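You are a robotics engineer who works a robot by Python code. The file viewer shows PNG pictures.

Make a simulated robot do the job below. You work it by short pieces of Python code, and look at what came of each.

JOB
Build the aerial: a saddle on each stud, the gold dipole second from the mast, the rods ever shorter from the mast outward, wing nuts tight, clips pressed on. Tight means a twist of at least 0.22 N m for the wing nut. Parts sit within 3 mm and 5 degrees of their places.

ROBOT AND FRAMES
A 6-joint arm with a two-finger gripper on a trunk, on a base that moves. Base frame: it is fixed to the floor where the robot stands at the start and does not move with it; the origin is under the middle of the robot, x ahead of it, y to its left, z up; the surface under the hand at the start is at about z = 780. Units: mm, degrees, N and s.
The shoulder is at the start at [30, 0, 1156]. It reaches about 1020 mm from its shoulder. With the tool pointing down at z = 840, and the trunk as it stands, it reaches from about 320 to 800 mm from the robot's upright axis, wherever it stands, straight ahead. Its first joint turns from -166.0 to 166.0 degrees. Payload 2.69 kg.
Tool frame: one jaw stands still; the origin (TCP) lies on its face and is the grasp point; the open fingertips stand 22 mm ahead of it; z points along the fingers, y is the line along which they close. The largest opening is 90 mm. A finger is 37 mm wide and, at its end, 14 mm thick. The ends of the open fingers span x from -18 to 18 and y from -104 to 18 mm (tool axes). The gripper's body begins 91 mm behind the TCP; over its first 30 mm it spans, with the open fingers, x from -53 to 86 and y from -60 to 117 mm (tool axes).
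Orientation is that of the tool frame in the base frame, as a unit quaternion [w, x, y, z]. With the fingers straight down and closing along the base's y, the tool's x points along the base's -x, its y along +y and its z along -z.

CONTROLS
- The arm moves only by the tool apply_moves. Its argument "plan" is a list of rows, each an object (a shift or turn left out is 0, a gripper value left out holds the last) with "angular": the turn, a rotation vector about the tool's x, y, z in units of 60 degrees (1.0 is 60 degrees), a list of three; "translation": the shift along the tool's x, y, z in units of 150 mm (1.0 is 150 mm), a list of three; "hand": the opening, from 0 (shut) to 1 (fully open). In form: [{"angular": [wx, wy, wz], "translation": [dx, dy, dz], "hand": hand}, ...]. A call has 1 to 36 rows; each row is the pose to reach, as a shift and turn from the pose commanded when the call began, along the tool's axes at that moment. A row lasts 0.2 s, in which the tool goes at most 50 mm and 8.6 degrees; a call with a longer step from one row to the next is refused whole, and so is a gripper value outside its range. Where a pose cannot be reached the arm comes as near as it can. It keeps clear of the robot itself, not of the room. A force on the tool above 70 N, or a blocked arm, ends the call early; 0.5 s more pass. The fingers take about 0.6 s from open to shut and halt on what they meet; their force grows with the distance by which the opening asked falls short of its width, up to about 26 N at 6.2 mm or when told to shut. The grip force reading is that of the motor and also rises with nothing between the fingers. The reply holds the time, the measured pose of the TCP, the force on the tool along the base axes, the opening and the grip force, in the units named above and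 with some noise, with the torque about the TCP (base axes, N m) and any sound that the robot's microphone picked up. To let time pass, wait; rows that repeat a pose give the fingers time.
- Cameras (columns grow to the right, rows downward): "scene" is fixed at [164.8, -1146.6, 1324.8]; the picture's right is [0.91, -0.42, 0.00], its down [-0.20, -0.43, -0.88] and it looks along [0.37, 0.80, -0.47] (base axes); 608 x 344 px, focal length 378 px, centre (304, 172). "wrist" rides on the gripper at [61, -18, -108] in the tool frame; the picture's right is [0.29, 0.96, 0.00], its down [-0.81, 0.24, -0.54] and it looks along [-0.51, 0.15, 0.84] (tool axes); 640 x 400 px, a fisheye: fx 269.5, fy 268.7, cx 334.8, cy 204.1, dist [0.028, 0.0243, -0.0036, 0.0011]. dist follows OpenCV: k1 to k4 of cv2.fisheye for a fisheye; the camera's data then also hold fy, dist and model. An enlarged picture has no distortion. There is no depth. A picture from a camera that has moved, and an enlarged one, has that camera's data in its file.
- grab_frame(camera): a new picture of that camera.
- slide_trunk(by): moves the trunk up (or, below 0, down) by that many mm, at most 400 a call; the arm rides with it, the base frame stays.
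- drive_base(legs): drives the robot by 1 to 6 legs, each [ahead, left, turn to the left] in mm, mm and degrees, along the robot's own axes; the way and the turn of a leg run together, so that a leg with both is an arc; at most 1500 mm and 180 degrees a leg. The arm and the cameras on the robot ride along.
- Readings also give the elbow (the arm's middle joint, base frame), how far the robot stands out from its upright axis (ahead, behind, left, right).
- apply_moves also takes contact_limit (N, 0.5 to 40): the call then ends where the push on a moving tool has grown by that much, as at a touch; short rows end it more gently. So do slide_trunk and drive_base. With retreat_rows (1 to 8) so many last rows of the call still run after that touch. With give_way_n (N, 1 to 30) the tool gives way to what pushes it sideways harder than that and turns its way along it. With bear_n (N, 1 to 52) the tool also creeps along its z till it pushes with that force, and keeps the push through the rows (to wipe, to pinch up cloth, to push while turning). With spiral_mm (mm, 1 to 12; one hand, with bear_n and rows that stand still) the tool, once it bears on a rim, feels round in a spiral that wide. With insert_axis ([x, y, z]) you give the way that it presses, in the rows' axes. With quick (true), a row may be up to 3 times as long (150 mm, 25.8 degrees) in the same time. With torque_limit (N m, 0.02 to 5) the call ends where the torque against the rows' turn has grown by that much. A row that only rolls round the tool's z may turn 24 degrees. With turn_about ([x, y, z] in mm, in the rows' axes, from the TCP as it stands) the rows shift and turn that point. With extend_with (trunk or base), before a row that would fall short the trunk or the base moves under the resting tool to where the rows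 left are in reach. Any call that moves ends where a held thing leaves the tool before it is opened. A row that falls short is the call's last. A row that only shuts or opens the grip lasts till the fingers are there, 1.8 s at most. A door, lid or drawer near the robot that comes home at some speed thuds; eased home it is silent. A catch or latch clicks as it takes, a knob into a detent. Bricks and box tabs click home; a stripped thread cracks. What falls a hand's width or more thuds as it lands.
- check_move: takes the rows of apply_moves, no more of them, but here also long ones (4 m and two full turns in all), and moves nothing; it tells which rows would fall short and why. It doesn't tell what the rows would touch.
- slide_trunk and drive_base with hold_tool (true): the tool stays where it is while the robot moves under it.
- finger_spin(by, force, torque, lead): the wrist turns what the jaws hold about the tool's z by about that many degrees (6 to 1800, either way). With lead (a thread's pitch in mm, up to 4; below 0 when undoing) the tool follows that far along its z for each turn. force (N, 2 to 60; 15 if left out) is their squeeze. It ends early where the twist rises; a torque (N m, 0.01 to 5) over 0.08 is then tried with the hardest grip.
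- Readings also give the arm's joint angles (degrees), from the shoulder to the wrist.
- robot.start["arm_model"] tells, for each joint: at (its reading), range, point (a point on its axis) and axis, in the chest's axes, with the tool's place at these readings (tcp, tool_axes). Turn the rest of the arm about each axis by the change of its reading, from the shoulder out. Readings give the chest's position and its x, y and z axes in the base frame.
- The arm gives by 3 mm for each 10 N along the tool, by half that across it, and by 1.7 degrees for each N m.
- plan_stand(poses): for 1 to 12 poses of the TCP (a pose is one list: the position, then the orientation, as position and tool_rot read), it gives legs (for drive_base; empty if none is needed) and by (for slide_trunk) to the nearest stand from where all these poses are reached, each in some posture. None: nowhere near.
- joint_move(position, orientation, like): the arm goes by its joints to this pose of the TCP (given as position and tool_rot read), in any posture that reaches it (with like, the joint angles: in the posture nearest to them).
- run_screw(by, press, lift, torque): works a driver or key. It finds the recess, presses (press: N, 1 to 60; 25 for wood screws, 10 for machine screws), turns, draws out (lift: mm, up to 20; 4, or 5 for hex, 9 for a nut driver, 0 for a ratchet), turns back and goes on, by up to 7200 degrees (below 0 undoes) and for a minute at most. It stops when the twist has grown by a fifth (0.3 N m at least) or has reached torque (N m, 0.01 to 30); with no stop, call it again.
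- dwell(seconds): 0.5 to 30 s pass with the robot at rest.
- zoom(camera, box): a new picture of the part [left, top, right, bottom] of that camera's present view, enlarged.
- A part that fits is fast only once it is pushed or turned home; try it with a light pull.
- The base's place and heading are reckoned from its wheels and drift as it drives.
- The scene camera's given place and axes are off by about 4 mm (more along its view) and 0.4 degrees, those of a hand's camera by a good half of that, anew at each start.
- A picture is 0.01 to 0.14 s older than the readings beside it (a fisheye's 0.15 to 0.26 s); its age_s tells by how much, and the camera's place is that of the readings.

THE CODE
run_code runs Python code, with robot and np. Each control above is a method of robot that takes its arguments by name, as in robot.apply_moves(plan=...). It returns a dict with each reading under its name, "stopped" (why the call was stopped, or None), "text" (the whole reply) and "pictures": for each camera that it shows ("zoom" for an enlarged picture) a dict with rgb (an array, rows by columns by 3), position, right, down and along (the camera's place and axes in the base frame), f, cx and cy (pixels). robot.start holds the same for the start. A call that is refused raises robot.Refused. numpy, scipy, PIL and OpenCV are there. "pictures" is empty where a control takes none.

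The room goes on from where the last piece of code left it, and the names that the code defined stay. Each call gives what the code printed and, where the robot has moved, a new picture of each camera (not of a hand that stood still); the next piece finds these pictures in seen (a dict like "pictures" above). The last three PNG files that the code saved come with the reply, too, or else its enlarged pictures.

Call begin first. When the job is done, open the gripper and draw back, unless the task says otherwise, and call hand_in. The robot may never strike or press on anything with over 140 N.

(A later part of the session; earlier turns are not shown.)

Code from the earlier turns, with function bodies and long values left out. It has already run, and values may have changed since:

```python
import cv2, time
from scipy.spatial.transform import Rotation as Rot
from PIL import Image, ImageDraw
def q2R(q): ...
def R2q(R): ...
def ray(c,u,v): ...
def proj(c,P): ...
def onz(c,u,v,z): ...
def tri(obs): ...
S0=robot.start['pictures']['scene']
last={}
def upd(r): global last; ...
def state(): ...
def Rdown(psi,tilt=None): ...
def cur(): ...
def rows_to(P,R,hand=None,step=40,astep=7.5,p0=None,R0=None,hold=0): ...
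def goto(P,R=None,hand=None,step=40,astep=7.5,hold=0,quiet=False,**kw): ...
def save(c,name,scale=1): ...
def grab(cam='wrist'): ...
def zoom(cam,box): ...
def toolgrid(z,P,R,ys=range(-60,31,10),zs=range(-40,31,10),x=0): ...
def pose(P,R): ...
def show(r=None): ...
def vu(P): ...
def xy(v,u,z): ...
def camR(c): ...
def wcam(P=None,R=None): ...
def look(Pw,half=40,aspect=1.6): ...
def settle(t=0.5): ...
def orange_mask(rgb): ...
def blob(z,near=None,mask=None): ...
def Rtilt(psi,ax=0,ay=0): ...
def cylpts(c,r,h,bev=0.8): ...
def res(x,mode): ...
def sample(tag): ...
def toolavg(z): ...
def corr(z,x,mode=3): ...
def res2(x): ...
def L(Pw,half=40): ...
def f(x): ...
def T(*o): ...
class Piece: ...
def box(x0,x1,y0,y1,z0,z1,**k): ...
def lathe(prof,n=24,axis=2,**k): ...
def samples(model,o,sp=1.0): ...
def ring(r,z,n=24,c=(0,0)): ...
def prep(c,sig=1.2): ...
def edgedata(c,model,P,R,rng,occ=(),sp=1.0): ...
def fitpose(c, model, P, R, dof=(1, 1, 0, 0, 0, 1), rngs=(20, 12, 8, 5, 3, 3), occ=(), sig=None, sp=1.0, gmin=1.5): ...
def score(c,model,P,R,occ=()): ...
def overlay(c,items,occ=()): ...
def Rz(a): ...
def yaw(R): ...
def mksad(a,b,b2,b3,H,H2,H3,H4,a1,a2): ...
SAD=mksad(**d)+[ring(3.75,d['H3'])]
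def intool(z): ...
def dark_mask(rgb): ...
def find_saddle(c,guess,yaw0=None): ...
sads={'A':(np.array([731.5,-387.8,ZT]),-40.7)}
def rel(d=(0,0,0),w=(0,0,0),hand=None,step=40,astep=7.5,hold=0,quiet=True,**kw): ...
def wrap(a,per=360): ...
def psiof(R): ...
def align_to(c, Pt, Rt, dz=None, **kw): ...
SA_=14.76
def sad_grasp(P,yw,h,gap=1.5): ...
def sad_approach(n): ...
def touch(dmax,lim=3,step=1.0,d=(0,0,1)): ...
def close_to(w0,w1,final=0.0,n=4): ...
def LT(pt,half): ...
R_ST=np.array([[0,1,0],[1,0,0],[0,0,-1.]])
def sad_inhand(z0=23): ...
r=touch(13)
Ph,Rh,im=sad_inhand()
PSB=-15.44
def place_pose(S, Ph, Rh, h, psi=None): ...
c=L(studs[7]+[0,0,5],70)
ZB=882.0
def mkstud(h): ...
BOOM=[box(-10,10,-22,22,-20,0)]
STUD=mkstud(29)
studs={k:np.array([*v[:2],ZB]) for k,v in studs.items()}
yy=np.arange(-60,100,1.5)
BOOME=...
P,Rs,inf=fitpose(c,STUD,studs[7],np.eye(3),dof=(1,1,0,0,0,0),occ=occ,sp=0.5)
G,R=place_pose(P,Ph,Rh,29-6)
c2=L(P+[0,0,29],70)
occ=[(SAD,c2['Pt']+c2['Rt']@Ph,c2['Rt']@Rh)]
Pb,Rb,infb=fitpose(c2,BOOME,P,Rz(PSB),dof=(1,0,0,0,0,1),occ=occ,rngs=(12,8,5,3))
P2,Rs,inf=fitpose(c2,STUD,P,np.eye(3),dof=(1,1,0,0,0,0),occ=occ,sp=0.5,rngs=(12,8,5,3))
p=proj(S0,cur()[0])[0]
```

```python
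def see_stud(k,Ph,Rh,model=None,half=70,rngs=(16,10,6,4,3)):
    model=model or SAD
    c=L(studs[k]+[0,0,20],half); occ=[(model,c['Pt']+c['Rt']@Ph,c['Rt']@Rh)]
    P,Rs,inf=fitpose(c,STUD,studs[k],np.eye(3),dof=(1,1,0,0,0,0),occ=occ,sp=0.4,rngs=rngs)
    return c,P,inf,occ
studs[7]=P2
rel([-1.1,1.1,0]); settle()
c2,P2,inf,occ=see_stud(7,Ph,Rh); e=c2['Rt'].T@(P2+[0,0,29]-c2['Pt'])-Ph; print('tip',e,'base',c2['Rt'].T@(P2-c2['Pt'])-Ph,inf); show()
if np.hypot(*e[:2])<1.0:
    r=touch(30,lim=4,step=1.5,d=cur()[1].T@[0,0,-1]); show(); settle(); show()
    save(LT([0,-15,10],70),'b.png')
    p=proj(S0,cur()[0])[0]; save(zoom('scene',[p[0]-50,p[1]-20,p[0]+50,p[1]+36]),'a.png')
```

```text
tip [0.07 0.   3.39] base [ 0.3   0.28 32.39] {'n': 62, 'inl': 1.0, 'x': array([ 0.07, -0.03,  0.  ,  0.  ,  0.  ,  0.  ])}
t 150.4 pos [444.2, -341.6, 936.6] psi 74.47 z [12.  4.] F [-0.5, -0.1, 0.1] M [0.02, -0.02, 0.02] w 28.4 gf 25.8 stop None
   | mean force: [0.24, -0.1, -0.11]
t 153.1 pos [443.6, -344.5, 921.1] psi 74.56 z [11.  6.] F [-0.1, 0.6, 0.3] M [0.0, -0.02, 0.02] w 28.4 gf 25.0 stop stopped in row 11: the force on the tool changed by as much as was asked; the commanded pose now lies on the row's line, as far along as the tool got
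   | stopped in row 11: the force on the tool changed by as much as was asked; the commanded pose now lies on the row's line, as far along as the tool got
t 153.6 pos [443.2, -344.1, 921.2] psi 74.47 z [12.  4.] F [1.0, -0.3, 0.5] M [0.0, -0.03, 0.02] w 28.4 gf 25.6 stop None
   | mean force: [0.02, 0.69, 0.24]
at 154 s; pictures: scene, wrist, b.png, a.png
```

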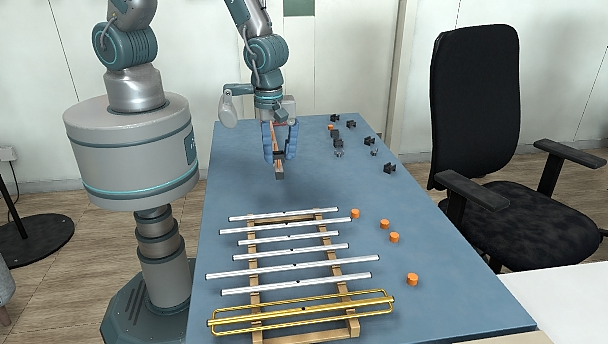

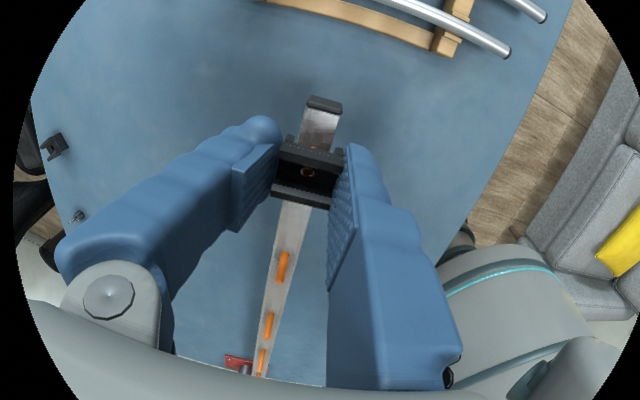

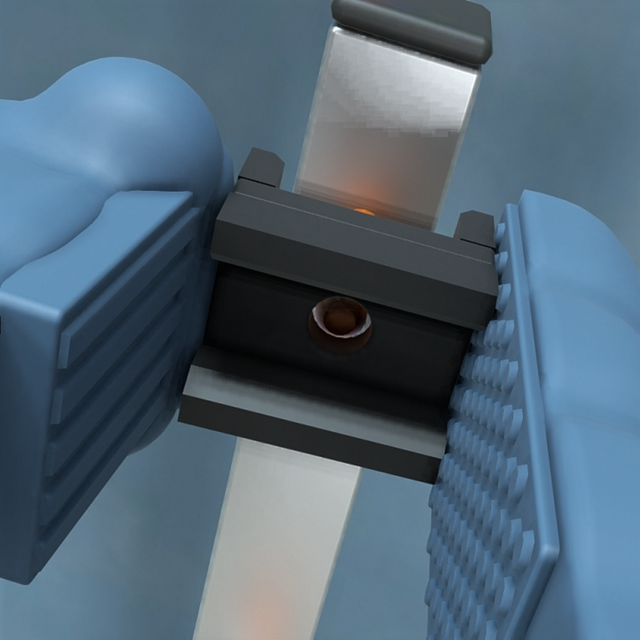

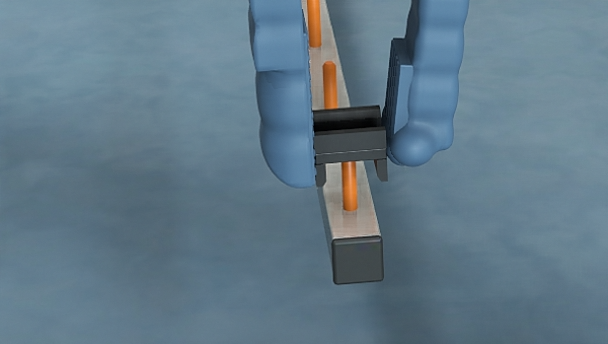

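```python
r=touch(31,lim=8,step=1.5,d=cur()[1].T@[0,0,-1]); show(); settle(); show()
save(LT([0,-15,10],70),'b.png')
p=proj(S0,cur()[0])[0]; save(zoom('scene',[p[0]-50,p[1]-20,p[0]+50,p[1]+36]),'a.png')
```

```text
t 154.9 pos [445.2, -344.1, 921.1] psi 74.31 z [9. 4.] F [0.7, -0.3, 1.2] M [-0.05, -0.03, -0.01] w 28.4 gf 25.0 stop stopped in row 4: the force on the tool changed by as much as was asked; the commanded pose now lies on the row's line, as far along as the tool got
   | stopped in row 4: the force on the tool changed by as much as was asked; the commanded pose now lies on the row's line, as far along as the tool got
t 155.4 pos [445.7, -342.9, 921.0] psi 74.31 z [8. 6.] F [0.2, -0.3, -0.7] M [-0.04, -0.01, 0.03] w 28.4 gf 25.5 stop None
   | mean force: [0.23, 0.1, 0.43]
at 155 s; pictures: scene, wrist, b.png, a.png
```

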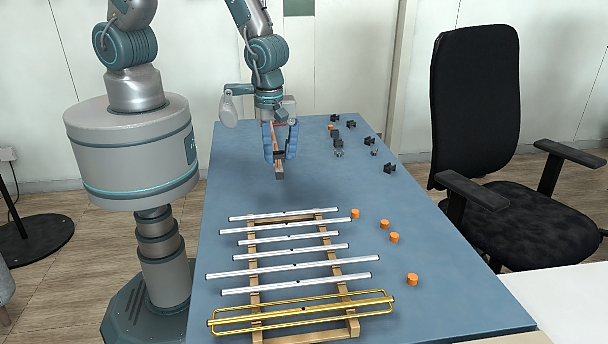

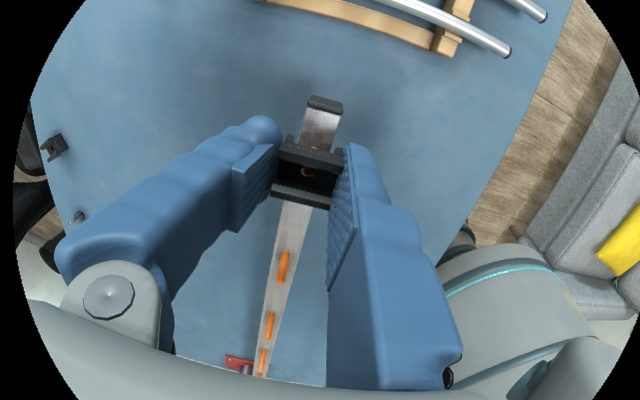

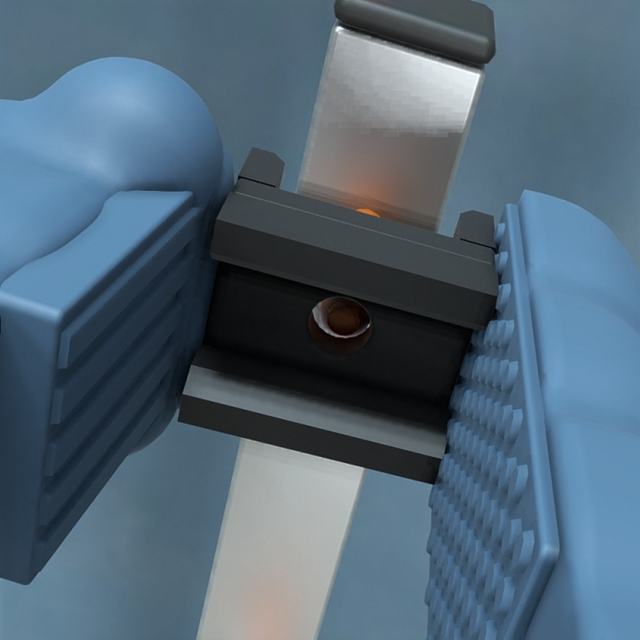

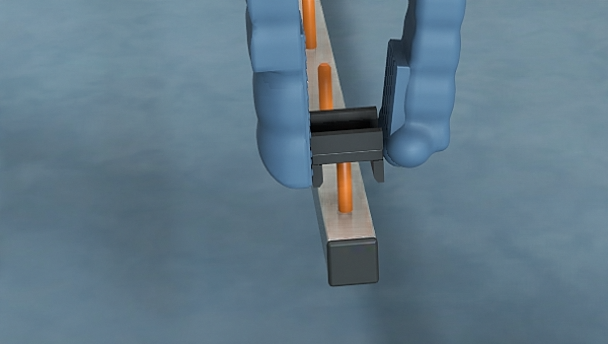

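```python
c=LT([0,-15,9],14); ct=intool(c)
Ph2,Rh2,im=sad_inhand()
im=(255*(c['rgb']/255.)**0.5).astype(np.uint8)
for r_,z_,col in[(3.75,15.46,(0,255,0)),(3.75,10.18,(255,255,0)),(1.8,12.2,(0,255,255))]:
    for u,v in proj(ct,Ph2+ring(r_,z_,48)[0]@Rh2.T): cv2.circle(im,(int(u),int(v)),1,col,-1)
Image.fromarray(im).save('a.png')
c2=L(studs[7]+[0,0,20],70); occ=[(SAD,c2['Pt']+c2['Rt']@Ph2,c2['Rt']@Rh2)]
Pb,Rb,infb=fitpose(c2,BOOME,studs[7],Rz(PSB),dof=(1,0,0,0,0,1),occ=occ,rngs=(12,8,5,3)); print('boom',c2['Rt'].T@(Pb-c2['Pt'])-Ph2,yaw(Rb)-psiof(c2['Rt'])+90,infb['inl'])
```

```text
in hand [  0.93 -14.41  21.64] rot [-0.21  0.22 -0.04] inl 0.8
boom [-0.83  0.43 17.64] 0.37488465485313327 0.92
at 155 s; pictures: a.png
```

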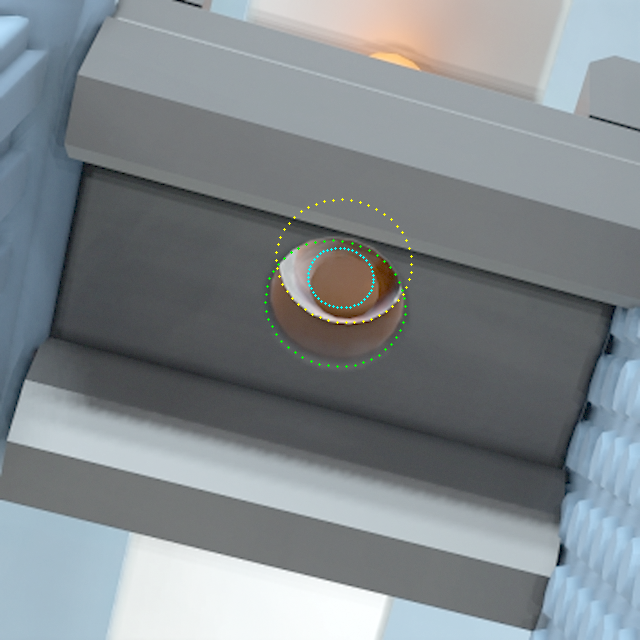

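```python
def meanF():
    for l in last['text'].split('\n'):
        if l.startswith('mean force'): return np.array(eval(l.split(':')[1]))
    return np.array(last['force'])
for i in range(3):
    rel([0,0,0.8]); settle(0.8); print(last['position'],'F tool',cur()[1].T@meanF(),'M',cur()[1].T@np.array(last['moment']))
c=LT([0,-15,9],14); Image.fromarray((255*(c['rgb']/255.)**0.5).astype(np.uint8)).save('a.png')
```

```text
[445.7, -342.8, 920.8] F tool [ 0.14 -0.05  0.04] M [ 0.04 -0.   -0.01]
[444.8, -343.5, 921.3] F tool [-1.1   0.59 -2.49] M [-0.01 -0.02 -0.01]
[444.1, -344.7, 919.7] F tool [-2.37  2.35 -1.04] M [ 0.01 -0.03 -0.04]
at 159 s; pictures: scene, wrist, a.png
```

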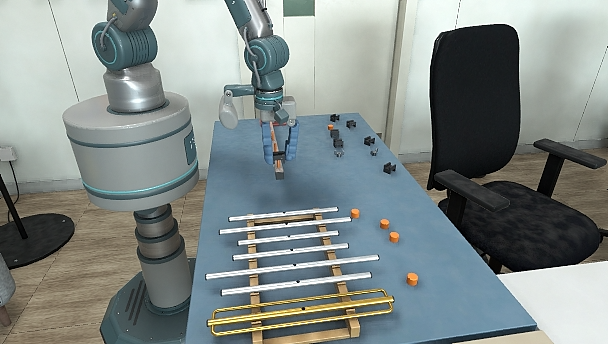

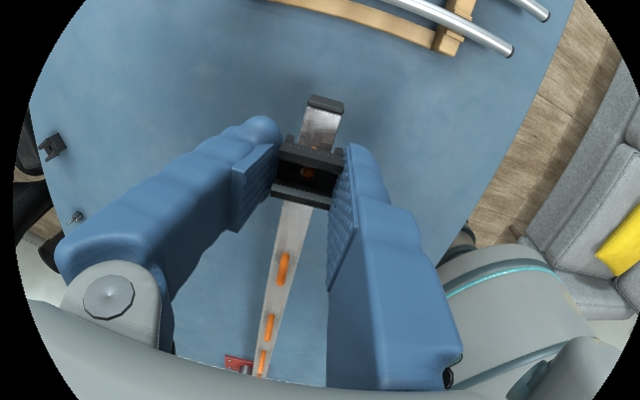

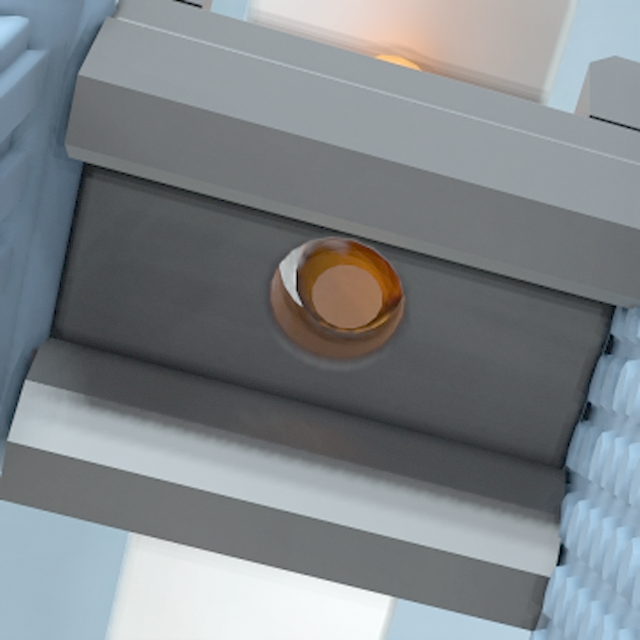

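```python
def ease(zgoal,fmax=6,step=2.0,fine=1.0,zfine=(),gain=0.18,maxn=40,verbose=True,maxlat=3.0):
    # go down in small steps and yield to side forces; stop at fmax upward force or at zgoal
    R=cur()[1]; dn=R.T@np.array([0,0,-1.]); log=[]; lat=np.zeros(3)
    for i in range(maxn):
        F=meanF(); z=last['position'][2]; log.append((z,*F))
        if F[2]>fmax or z<=zgoal: break
        Fl=np.array([F[0],F[1],0.]); m=np.linalg.norm(Fl); sh=R.T@Fl*gain if m>0.9 else np.zeros(3)
        if np.linalg.norm(sh)>1: sh/=np.linalg.norm(sh)
        lat+=sh
        if np.linalg.norm(lat)>maxlat: print('too much side shift'); break
        st=fine if (F[2]>1.5 or any(lo<=z<=hi for lo,hi in zfine)) else step
        rel(dn*st+sh,hold=4)
    if verbose: print(' '.join('%.1f:(%.1f,%.1f,%.1f)'%l for l in log),'lat',lat)
    return log[-1]
ease(888,zfine=[(890,897),(902,907)]); show()
save(LT([0,-15,10],70),'b.png')
p=proj(S0,cur()[0])[0]; save(zoom('scene',[p[0]-50,p[1]-20,p[0]+50,p[1]+36]),'a.png')
```

```text
919.7:(-1.6,2.9,1.1) 918.3:(0.4,2.7,0.6) 914.9:(-0.5,0.1,-0.1) 914.4:(0.1,0.7,0.1) 911.8:(-0.3,0.3,0.0) 909.9:(-0.1,0.2,-0.0) 906.3:(0.1,-0.3,0.1) 905.9:(-0.4,0.1,-0.1) 904.8:(-0.3,0.1,-0.3) 905.6:(-0.4,0.5,0.1) 903.2:(-0.2,-0.2,0.1) 902.8:(-0.7,0.2,0.4) 902.0:(-0.9,-0.6,0.0) 900.6:(-0.7,0.1,-0.3) 898.3:(-0.6,0.2,0.2) 896.4:(-0.3,0.3,0.1) 895.6:(-0.5,0.1,-0.3) 893.7:(-0.5,0.3,0.1) 893.5:(-0.5,-0.1,0.3) 893.4:(-1.1,-0.1,3.4) 893.4:(0.1,1.6,3.9) 893.3:(-1.8,0.6,9.0) lat [-0.98  0.86  0.  ]
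t 182.1 pos [444.9, -342.9, 893.3] psi 74.47 z [8. 3.] F [-0.6, 0.7, 9.0] M [-0.03, 0.03, -0.01] w 28.4 gf 25.7 stop None
   | mean force: [-1.76, 0.55, 9.01]
at 182 s; pictures: scene, wrist, b.png, a.png
```

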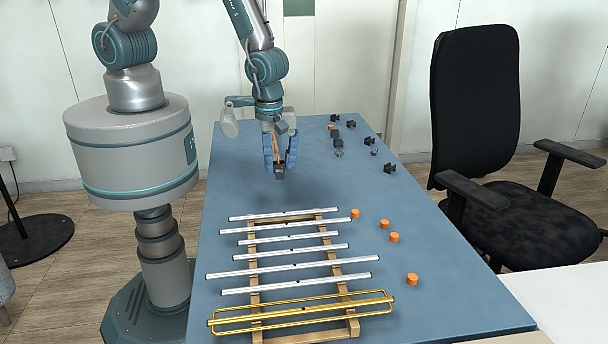

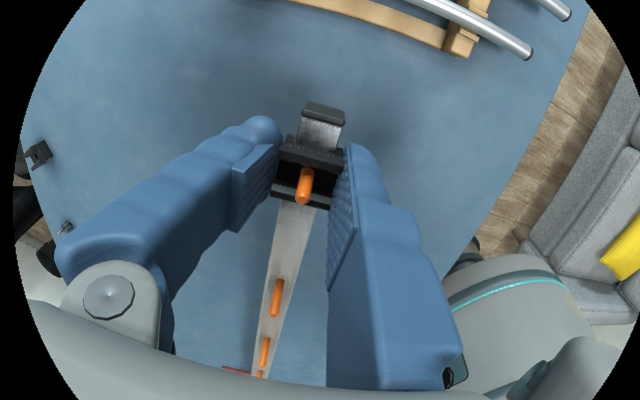

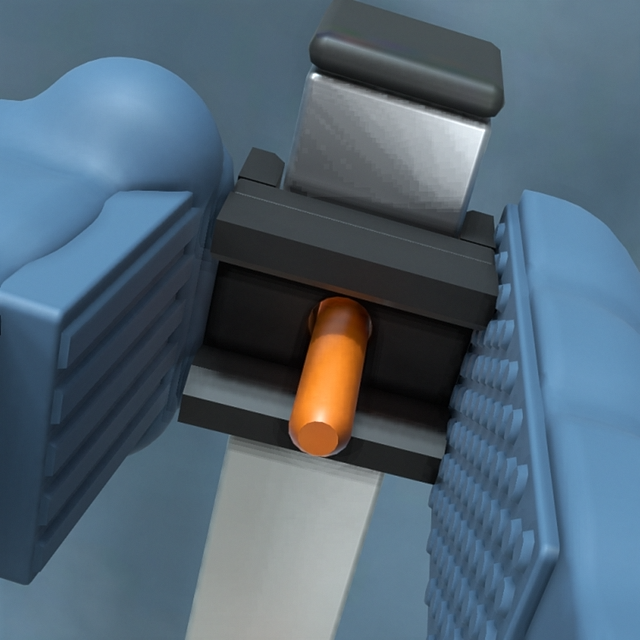

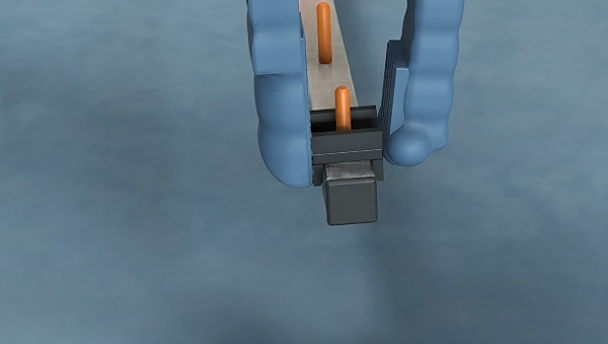

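```python
c=LT([0,-15,5],50); ct=intool(c)
for h in (28,28.5,29,29.5,30):
    P,Rs,inf=fitpose(ct,mkstud(h),Ph2+Rh2@[0,0,10.18],Rh2,dof=(1,1,0,0,0,0),occ=[(SAD,Ph2,Rh2)],sp=0.5,rngs=(12,8,5,3)); print(h,P-Ph2,inf['inl'])
def release(wopen=42,back=2.0,up=45,unload=1.5):
    rel([0,0,-unload]); rel(hand=wopen/90,hold=3); rel([0,back,0],hold=1); rel([0,0,-up],step=12)
release(); settle(); show()
c=L(studs[7]+[0,0,5],50); P,Rs,inf=fitpose(c,SAD,studs[7]-[0,0,10.18],Rz(PSB),occ=[(STUD,studs[7],np.eye(3))]); print(vu(P),yaw(Rs),inf['inl'])
Image.fromarray(overlay(c,[(SAD,P,Rs)])).save('a.png')
```

```text
28 [ -0.61   0.19 -10.18] 0.56
28.5 [ -0.28   0.17 -10.18] 0.65
29 [  0.05   0.16 -10.18] 0.73
29.5 [  0.38   0.14 -10.18] 0.76
30 [  0.71   0.12 -10.18] 0.77
t 186.6 pos [442.3, -341.0, 936.7] psi 74.47 z [10.  7.] F [0.1, -1.2, 0.4] M [-0.02, -0.04, -0.02] w 42.2 gf 0.1 stop None
   | mean force: [-0.25, 0.0, 0.22]
[ 536.72 -208.88  871.82] -15.340741864134205 0.69
at 187 s; pictures: scene, wrist, a.png
```

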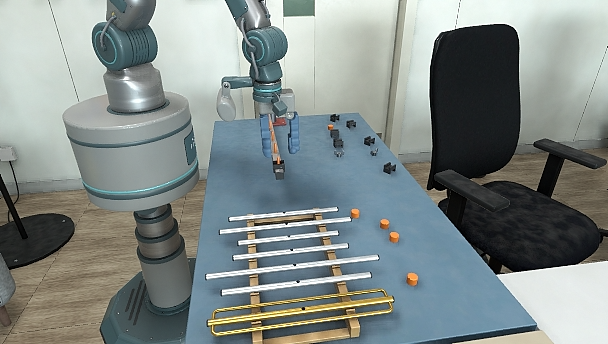

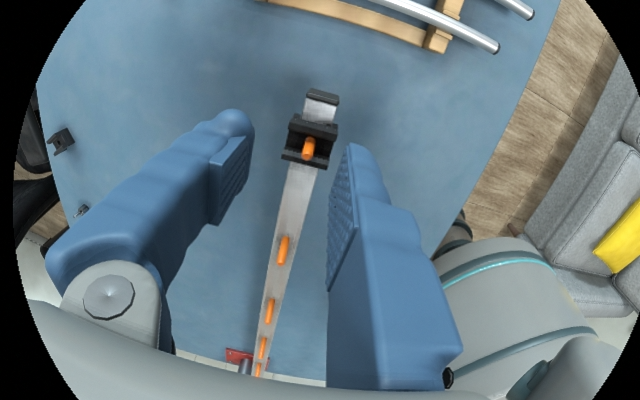

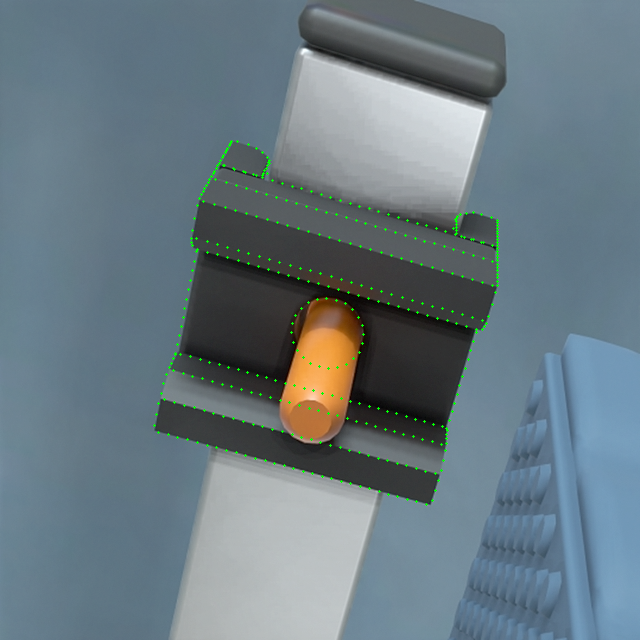

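```python
STUD=mkstud(29.3)
ZS=985
def travel(G,R,zs=ZS,hand=None):
    P,R0=cur()
    if P[2]<zs-3: goto([P[0],P[1],zs],R0,quiet=True)
    # turn through the side that the wrist's roll allows
    goto([G[0],G[1],max(zs,G[2])],R,quiet=True,hand=hand)
    assert 'out of reach' not in last['text'] and not last['stopped'], last['text']
def sad_pick(n):
    P,yw=sads[n]; G,R=sad_grasp(P,yw,70); travel(G,R,hand=42/90)
    c,c2,P,yw=sad_approach(n)
    e=c2['Rt'].T@(P-c2['Pt'])-[0,-SA_-1.5,0]; 
    assert np.hypot(*e[:2])<2.5
    if np.hypot(*e[:2])>0.8: rel([e[0],e[1],0],hold=1)
    r=touch(14); print('touch',r['position'],r['stopped'] is not None); assert 799<r['position'][2]<805
    rel([0,0,-1.5]); close_to(42,26); print('w',last['width'],last['grasp_force']); assert 27<last['width']<30.5
    rel([0,0,-30],step=10); settle()
    return sad_inhand(22)
def sad_place(k,Ph,Rh,H=29.3):
    G,R=place_pose(studs[k],Ph,Rh,H+25); travel(G,R); goto(G,R,quiet=True); settle()
    Ph,Rh,im0=sad_inhand(22)
    c,P,inf,occ=see_stud(k,Ph,Rh,rngs=(26,18,12,8,5,3)); print('stud',vu(P),inf['n'],inf['inl']); assert inf['inl']>0.55 and np.linalg.norm(P-studs[k])<5
    im1=overlay(c,[(STUD,P,np.eye(3))],occ); studs[k]=P
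    G,R=place_pose(P,Ph,Rh,H+4); align_to(c,G,R,step=10); settle()
    for it in range(4):
        c,P,inf,occ=see_stud(k,Ph,Rh,rngs=(12,8,5,3)); e=c['Rt'].T@(P+[0,0,H*0.7]-c['Pt'])-Ph
        Pb,Rb,infb=fitpose(c,BOOME,P,Rz(PSB),dof=(1,0,0,0,0,1),occ=occ,rngs=(8,5,3)); dy=wrap(yaw(Rb)-yaw(c['Rt']@Rh),180)
        print(' err',e[:2],inf['n'],inf['inl'],'boom',(c['Rt'].T@(Pb-P))[1].round(2),'dyaw',round(dy,2),infb['inl'])
        if np.hypot(*e[:2])<0.5: break
        rel([e[0],e[1],0],hold=1); settle()
    assert np.hypot(*e[:2])<1.0
    im2=overlay(c,[(STUD,P,np.eye(3)),(BOOME,Pb,Rb)],occ)
    zs=ZB-10.18+Ph[2]
    touch(10,lim=4,step=2,d=cur()[1].T@[0,0,-1]); settle()
    z,fx,fy,fz=ease(zs-5,step=3,zfine=[(zs+H-5,zs+H+4),(zs-5,zs+3.5),(zs+8,zs+13)],fmax=5.5)
    print('seat',z,'expected',round(zs,1))
    ims=[im1,im2,LT([0,-15,10],70)['rgb']]
    if abs(z-zs)<2.0:
        release(); settle()
        c=L(studs[k]+[0,0,5],50); P,Rs,inf=fitpose(c,SAD,studs[k]-[0,0,10.18],Rz(PSB),occ=[(STUD,studs[k],np.eye(3))]); print('placed',vu(P),round(yaw(Rs),2),inf['inl'])
        ims.append(overlay(c,[(SAD,P,Rs)])); ok=True
    else: print('NOT SEATED'); ok=False
    Image.fromarray(np.hstack([cv2.resize(i,(360,360),interpolation=cv2.INTER_AREA) for i in ims])).save('s%d.png'%k)
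    return ok
for k in range(1,7): studs[k]=xy(532.3+3.4*(k-1)/6,301.2-85.05*(k-1),ZB)
Ph,Rh,im=sad_pick('B')
sad_place(6,Ph,Rh)
```

```text
seen [ 816.72 -334.84  780.6 ] 18.71 0.69
seen [ 817.03 -333.96  780.6 ] 18.82 0.64 in tool [  0.19 -16.67  31.11] dpsi 0.26
touch [801.6, -339.3, 801.9] True
w 28.5 25.8
in hand [  0.83 -14.48  21.15] rot [0.26 0.1  0.09] inl 0.72
in hand [  0.95 -14.42  21.07] rot [0.12 0.31 0.03] inl 0.76
stud [ 535.89 -124.17  882.  ] 200 0.87
 err [1.9  0.03] 93 1.0 boom -0.24 dyaw 0.2 0.9
 err [ 0.17 -0.19] 67 1.0 boom -0.22 dyaw 0.18 0.88
925.3:(-0.2,0.1,0.1) 923.7:(-0.0,0.4,-0.4) 923.3:(-0.1,0.1,0.3) 920.7:(-0.2,-0.1,-0.2) 920.3:(0.1,0.0,0.4) 920.3:(-0.1,0.0,0.3) 917.5:(-0.5,-0.9,0.2) 918.8:(-0.3,-0.0,0.2) 915.9:(-0.2,-0.2,-0.2) 915.0:(-0.1,-0.1,-0.3) 911.7:(-0.7,-0.6,-0.0) 907.8:(-0.9,-0.9,-0.4) 905.0:(0.1,0.4,0.0) 904.4:(-0.0,0.0,-0.4) 902.8:(0.2,-0.1,-0.1) 901.6:(-0.4,-0.1,-0.0) 901.7:(-0.2,-0.1,0.0) 898.5:(-0.3,-0.7,-0.1) 897.3:(-0.3,-0.7,0.1) 894.4:(-0.4,-1.0,0.1) 892.7:(-0.7,0.3,1.2) 892.7:(0.2,1.5,3.6) 892.6:(0.9,-0.4,6.1) lat [0.45 0.29 0.  ]
seat 892.6 expected 892.9
placed [ 536.34 -123.93  871.82] -15.42 0.83
at 239 s; pictures: scene, wrist, s6.png
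```

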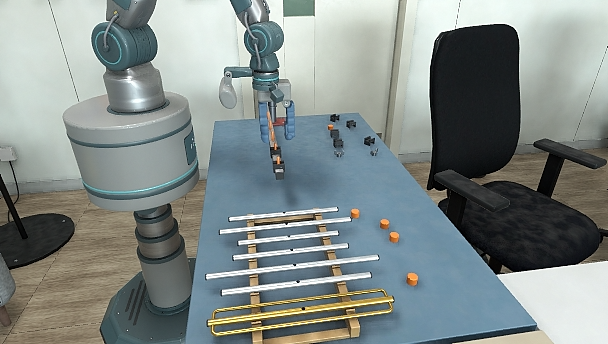

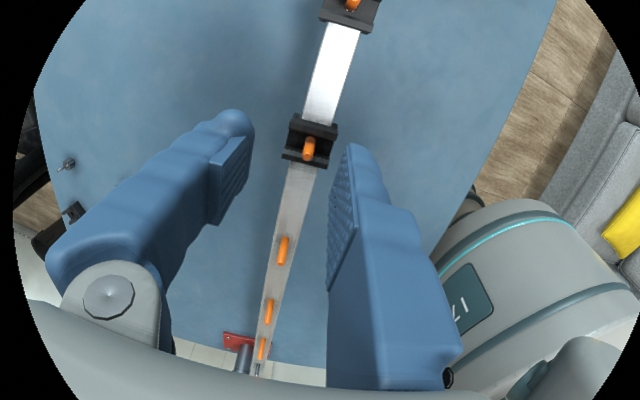

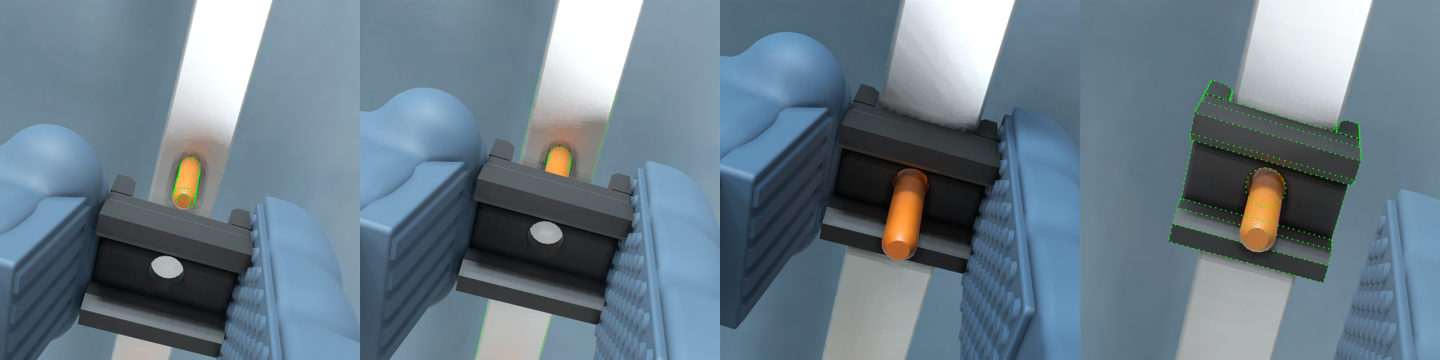

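```python
for n,k in [('C',5),('D',4),('E',3)]:
    print('==',n,k)
    Ph,Rh,im=sad_pick(n)
    if not sad_place(k,Ph,Rh): break
```

```text
== C 5
seen [ 873.6  -137.58  780.6 ] 19.77 0.71
seen [ 873.82 -137.97  780.6 ] 19.84 0.49 in tool [ -0.   -16.8   33.88] dpsi -0.09
touch [857.9, -143.0, 801.6] True
w 28.3 25.4
in hand [  1.18 -14.59  20.88] rot [ 0.76  0.33 -0.08] inl 0.76
in hand [  1.14 -14.56  20.96] rot [ 0.62  0.34 -0.12] inl 0.76
stud [534.55 -38.45 882.  ] 201 0.85
 err [-0.95 -1.09] 45 1.0 boom -0.15 dyaw 0.64 0.74
 err [-0.43  0.42] 59 1.0 boom -0.24 dyaw 0.66 0.71
 err [ 0.67 -0.47] 63 1.0 boom -0.14 dyaw 0.62 0.68
 err [-0.85  0.72] 52 1.0 boom -0.25 dyaw 0.66 0.7
Traceback (most recent call last):
  File "code35", line 5, in <module>
    if not sad_place(k,Ph,Rh): break
           ~~~~~~~~~^^^^^^^^^
  File "code34", line 32, in sad_place
    assert np.hypot(*e[:2])<1.0
           ^^^^^^^^^^^^^^^^^^^^
AssertionError
at 266 s; pictures: scene, wrist, 393_zoom.png, 396_zoom.png, 399_zoom.png
```

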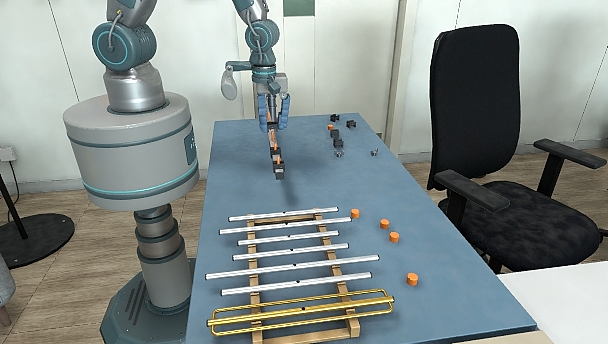

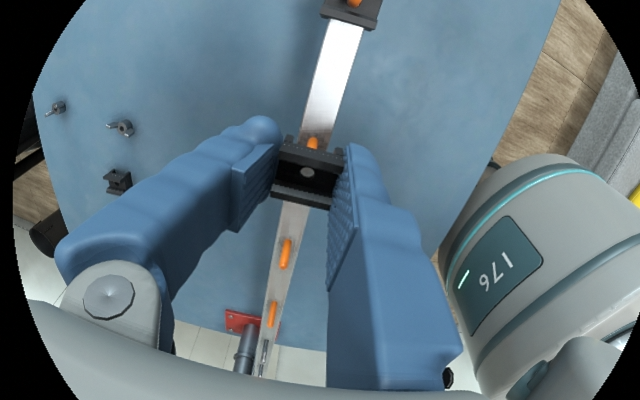

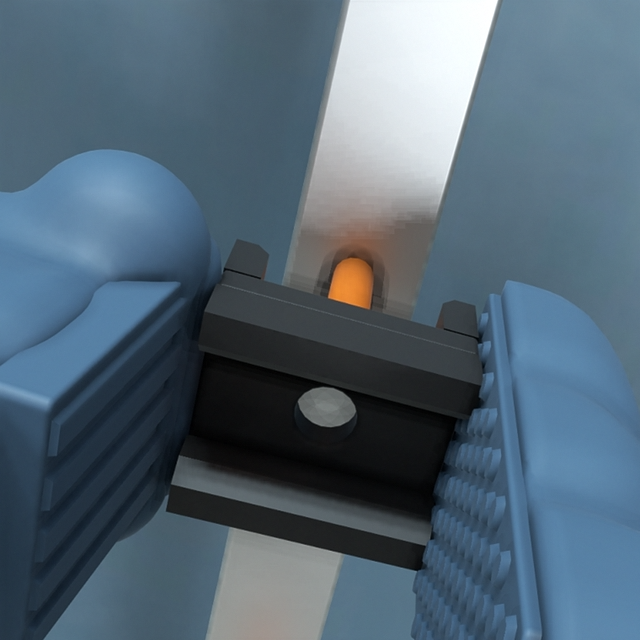

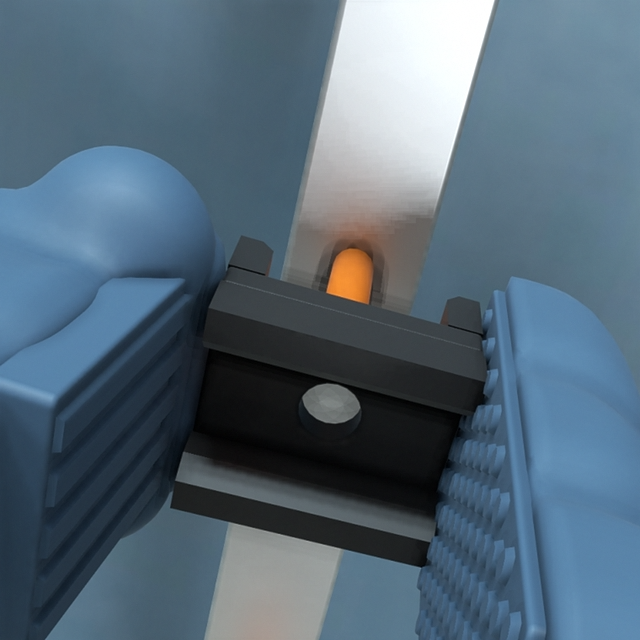

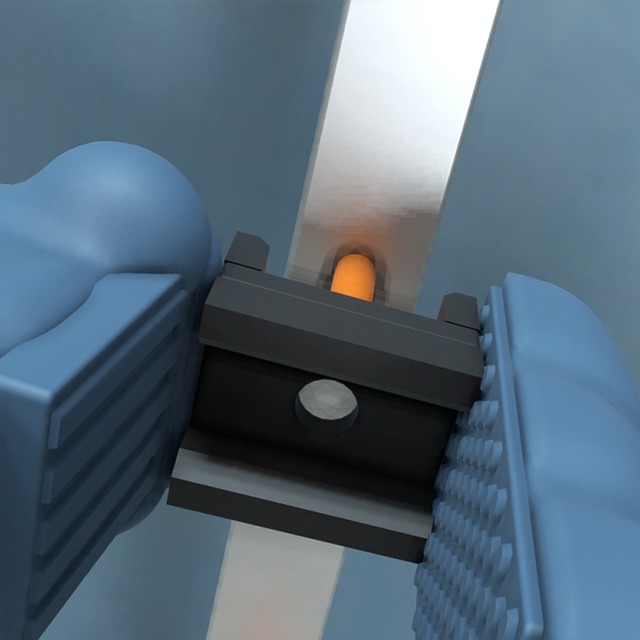

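```python
def sad_finish(k,Ph,Rh,H=29.3,im1=None):
    for it in range(6):
        c,P,inf,occ=see_stud(k,Ph,Rh,rngs=(12,8,5,3)); e=c['Rt'].T@(P+[0,0,H*0.7]-c['Pt'])-Ph
        Pb,Rb,infb=fitpose(c,BOOME,P,Rz(PSB),dof=(1,0,0,0,0,1),occ=occ,rngs=(8,5,3)); dy=wrap(yaw(Rb)-yaw(c['Rt']@Rh),180)
        print(' err',e[:2],inf['n'],inf['inl'],'boom',(c['Rt'].T@(Pb-P))[1].round(2),'dyaw',round(dy,2))
        m=np.hypot(*e[:2])
        if m<0.7 or it==5: break
        g=0.8 if m>1.5 else 0.5
        rel([e[0]*g,e[1]*g,0],hold=1); settle()
    assert m<1.1
    im2=overlay(c,[(STUD,P,np.eye(3)),(BOOME,Pb,Rb)],occ)
    zs=ZB-10.18+Ph[2]
    touch(10,lim=4,step=2,d=cur()[1].T@[0,0,-1]); settle()
    z,fx,fy,fz=ease(zs-5,step=3,zfine=[(zs+H-5,zs+H+4),(zs-5,zs+3.5),(zs+8,zs+13)],fmax=5.5,verbose=False)
    print('seat',z,'expected',round(zs,1),'F',fx,fy,fz)
    ims=([im1] if im1 is not None else [])+[im2,LT([0,-15,10],70)['rgb']]
    if abs(z-zs)<2.0:
        release(); settle()
        c=L(studs[k]+[0,0,5],50); P,Rs,inf=fitpose(c,SAD,studs[k]-[0,0,10.18],Rz(PSB),occ=[(STUD,studs[k],np.eye(3))]); print('placed',vu(P),round(yaw(Rs),2),inf['inl'])
        ims.append(overlay(c,[(SAD,P,Rs)])); ok=True
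    else: print('NOT SEATED'); ok=False
    Image.fromarray(np.hstack([cv2.resize(i,(300,300),interpolation=cv2.INTER_AREA) for i in ims])).save('s%d.png'%k)
    return ok
def sad_over(k,Ph,Rh,H=29.3):
    G,R=place_pose(studs[k],Ph,Rh,H+25); travel(G,R); goto(G,R,quiet=True); settle()
    Ph,Rh,im0=sad_inhand(22)
    c,P,inf,occ=see_stud(k,Ph,Rh,rngs=(26,18,12,8,5,3)); print('stud',vu(P),inf['n'],inf['inl'])
    im1=overlay(c,[(STUD,P,np.eye(3))],occ); Image.fromarray(im1).save('s%d.png'%k)
    assert inf['inl']>0.55 and np.linalg.norm(P-studs[k])<5
    studs[k]=P
    G,R=place_pose(P,Ph,Rh,H+4); align_to(c,G,R,step=10); settle()
    return Ph,Rh,im1
Ph,Rh,_=sad_inhand(22)
ok=sad_finish(5,Ph,Rh)
for n,k in [('D',4),('E',3)]:
    if not ok: break
    print('==',n,k)
    Ph,Rh,im=sad_pick(n); Ph,Rh,im1=sad_over(k,Ph,Rh); ok=sad_finish(k,Ph,Rh,im1=im1)
```

```text
in hand [  1.21 -14.52  20.89] rot [ 0.54  0.45 -0.15] inl 0.78
 err [-0.07 -0.26] 55 1.0 boom -0.19 dyaw 0.61
seat 893.5 expected 892.7 F 0.15 1.18 6.26
placed [535.18 -40.07 871.82] -16.02 0.79
== D 4
seen [ 766.03 -110.32  780.6 ] 167.32 0.57
seen [ 765.47 -110.09  780.6 ] 167.37 0.61 in tool [  0.01 -17.69  30.97] dpsi 0.1
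touch [749.6, -106.5, 802.2] True
w 28.4 25.6
in hand [ -0.24 -14.29  20.66] rot [-0.26  0.75 -0.24] inl 0.77
in hand [ -0.26 -14.29  20.7 ] rot [-0.26  0.74 -0.25] inl 0.79
stud [534.    45.22 882.  ] 185 0.88
 err [-0.47 -0.06] 68 1.0 boom -0.2 dyaw 0.16
seat 894.6 expected 892.5 F -0.45 -1.96 5.9
NOT SEATED
at 342 s; pictures: scene, wrist, s5.png, s4.png
```

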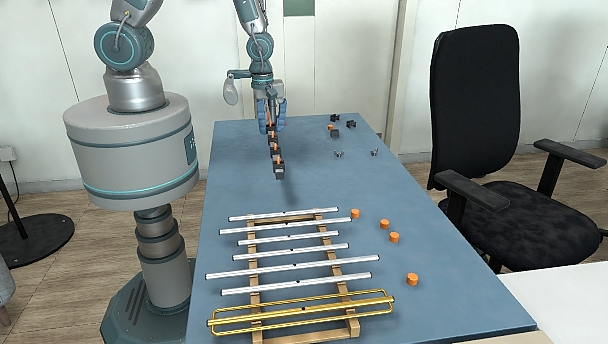

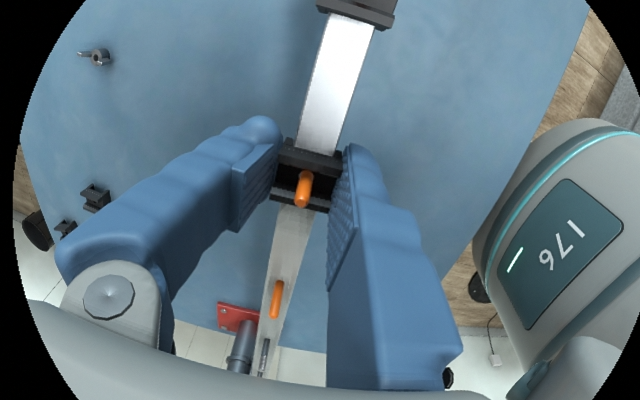

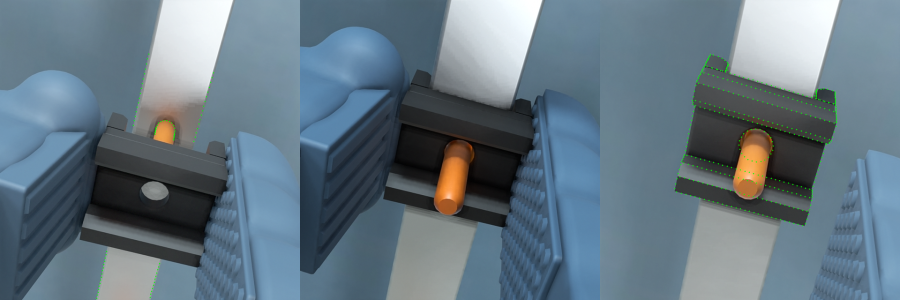

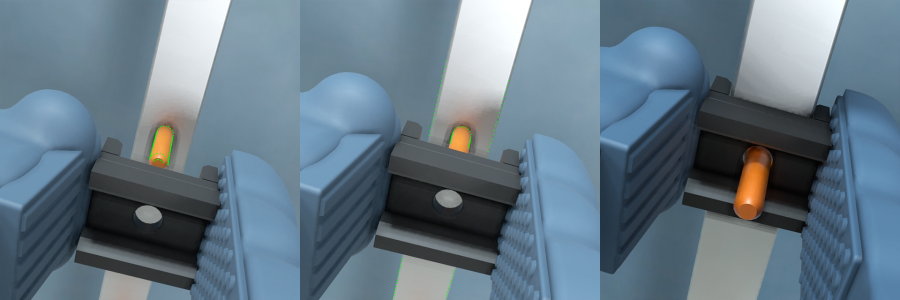

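```python
def protrusion(Ph,Rh):
    c=LT([0,-15,5],50); ct=intool(c); out=[]
    for h in (26,27,28,29,30,31,32):
        P,Rs,inf=fitpose(ct,mkstud(h),Ph+Rh@[0,0,10.18],Rh,dof=(1,1,0,0,0,0),occ=[(SAD,Ph,Rh)],sp=0.5,rngs=(16,12,8,5,3)); out.append((h,(P-Ph)[:2].round(2).tolist(),inf['inl']))
    return out
Ph,Rh,_=sad_inhand(21); print(protrusion(Ph,Rh))
rel([0,0,1],hold=4); show(); rel([0,0,-1],hold=1)
```

```text
in hand [ -0.65 -14.42  21.22] rot [-0.14  0.41 -0.11] inl 0.72
[(26, [-1.71, 0.35], 0.5), (27, [-1.06, 0.21], 0.37), (28, [-0.37, 0.12], 0.54), (29, [0.3, 0.09], 0.74), (30, [0.98, 0.06], 0.78), (31, [0.62, 0.07], 0.68), (32, [0.7, 0.07], 0.71)]
t 342.8 pos [512.3, -97.5, 891.8] psi 74.31 z [9. 4.] F [-1.3, -2.1, 8.4] M [-0.04, -0.04, -0.01] w 28.4 gf 25.8 stop None
   | mean force: [-0.62, -2.51, 8.7]
at 343 s; pictures: scene, wrist, 485_zoom.png, 486_zoom.png
```

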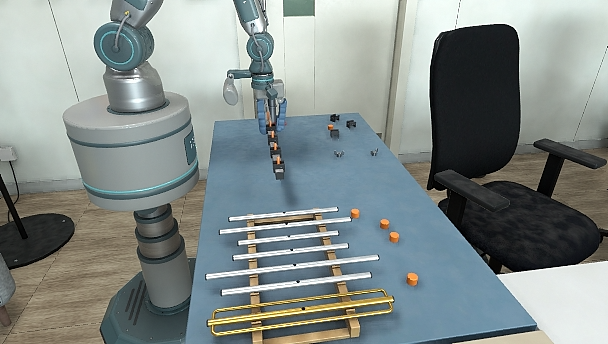

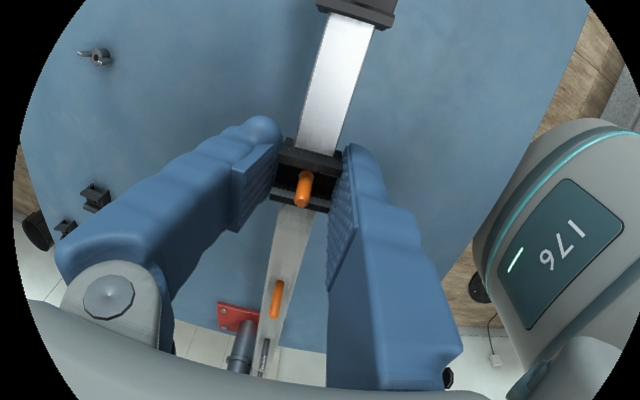

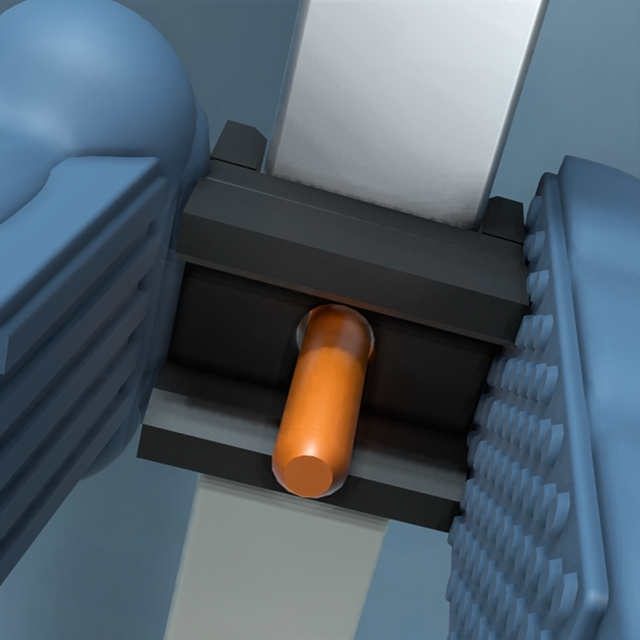

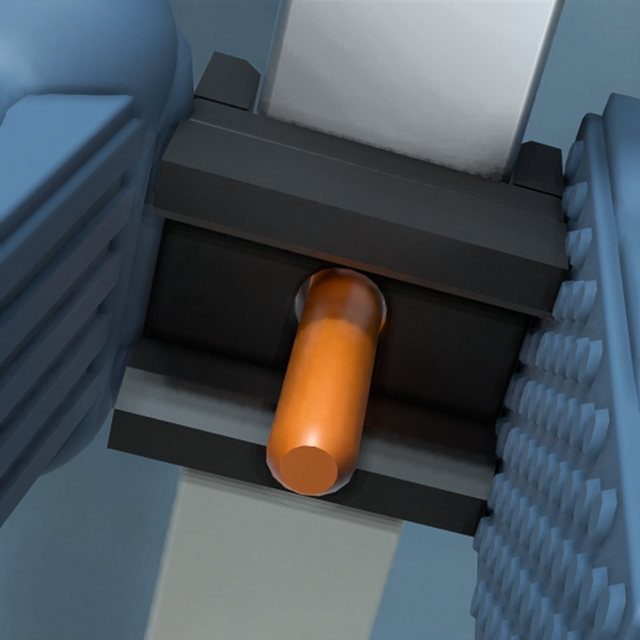

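```python
release(); settle()
k=4;c=L(studs[k]+[0,0,5],50); P,Rs,inf=fitpose(c,SAD,studs[k]-[0,0,10.18],Rz(PSB),occ=[(STUD,studs[k],np.eye(3))]); print('placed',vu(P),round(yaw(Rs),2),inf['inl'])
Ph,Rh,im=sad_pick('E'); Ph,Rh,im1=sad_over(3,Ph,Rh); ok=sad_finish(3,Ph,Rh,im1=im1)
if ok:
    STUD_O=STUD; STUD_M=mkstud(30.4); STUD=STUD_M
    Ph,Rh,im=sad_pick('F'); Ph,Rh,im1=sad_over(2,Ph,Rh,H=30.4)
```

```text
placed [534.58  46.11 871.82] -15.57 0.85
seen [797.08 -26.12 780.6 ] 160.1 0.64
seen [796.97 -27.07 780.6 ] 160.28 0.58 in tool [ -0.89 -15.27  31.07] dpsi 0.46
touch [782.7, -20.8, 802.6] True
w 28.5 25.1
in hand [  2.15 -14.39  20.2 ] rot [-0.04  0.23 -0.33] inl 0.8
in hand [  2.06 -14.4   20.32] rot [-0.05  0.17 -0.31] inl 0.81
stud [533.74 130.88 882.  ] 196 0.86
 err [1.37 0.13] 80 0.97 boom -0.2 dyaw 0.0
 err [ 0.76 -0.01] 70 1.0 boom -0.19 dyaw -0.0
 err [0.77 0.01] 70 1.0 boom -0.19 dyaw -0.01
 err [0.02 0.86] 64 1.0 boom -0.21 dyaw 0.01
 err [0.02 0.89] 64 1.0 boom -0.21 dyaw 0.02
 err [-0.    0.89] 64 1.0 boom -0.22 dyaw 0.02
seat 892.7 expected 892.1 F 0.16 1.21 5.83
placed [532.39 130.63 871.82] -15.45 0.87
seen [898.84  27.57 780.6 ] 179.16 0.62
seen [898.97  27.93 780.6 ] 179.14 0.5 in tool [ -0.45 -16.49  32.53] dpsi 0.09
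touch [881.5, 29.4, 802.8] True
w 28.4 24.9
in hand [  1.75 -14.28  20.29] rot [-0.36  0.41  0.04] inl 0.77
in hand [  1.68 -14.29  20.43] rot [-0.4   0.39  0.04] inl 0.73
stud [531.94 215.65 882.  ] 205 0.53
Traceback (most recent call last):
  File "code38", line 7, in <module>
    Ph,Rh,im=sad_pick('F'); Ph,Rh,im1=sad_over(2,Ph,Rh,H=30.4)
                                      ~~~~~~~~^^^^^^^^^^^^^^^^
  File "code36", line 30, in sad_over
    assert inf['inl']>0.55 and np.linalg.norm(P-studs[k])<5
           ^^^^^^^^^^^^^^^^^^^^^^^^^^^^^^^^^^^^^^^^^^^^^^^^
AssertionError
at 425 s; pictures: scene, wrist, s3.png, s2.png
```

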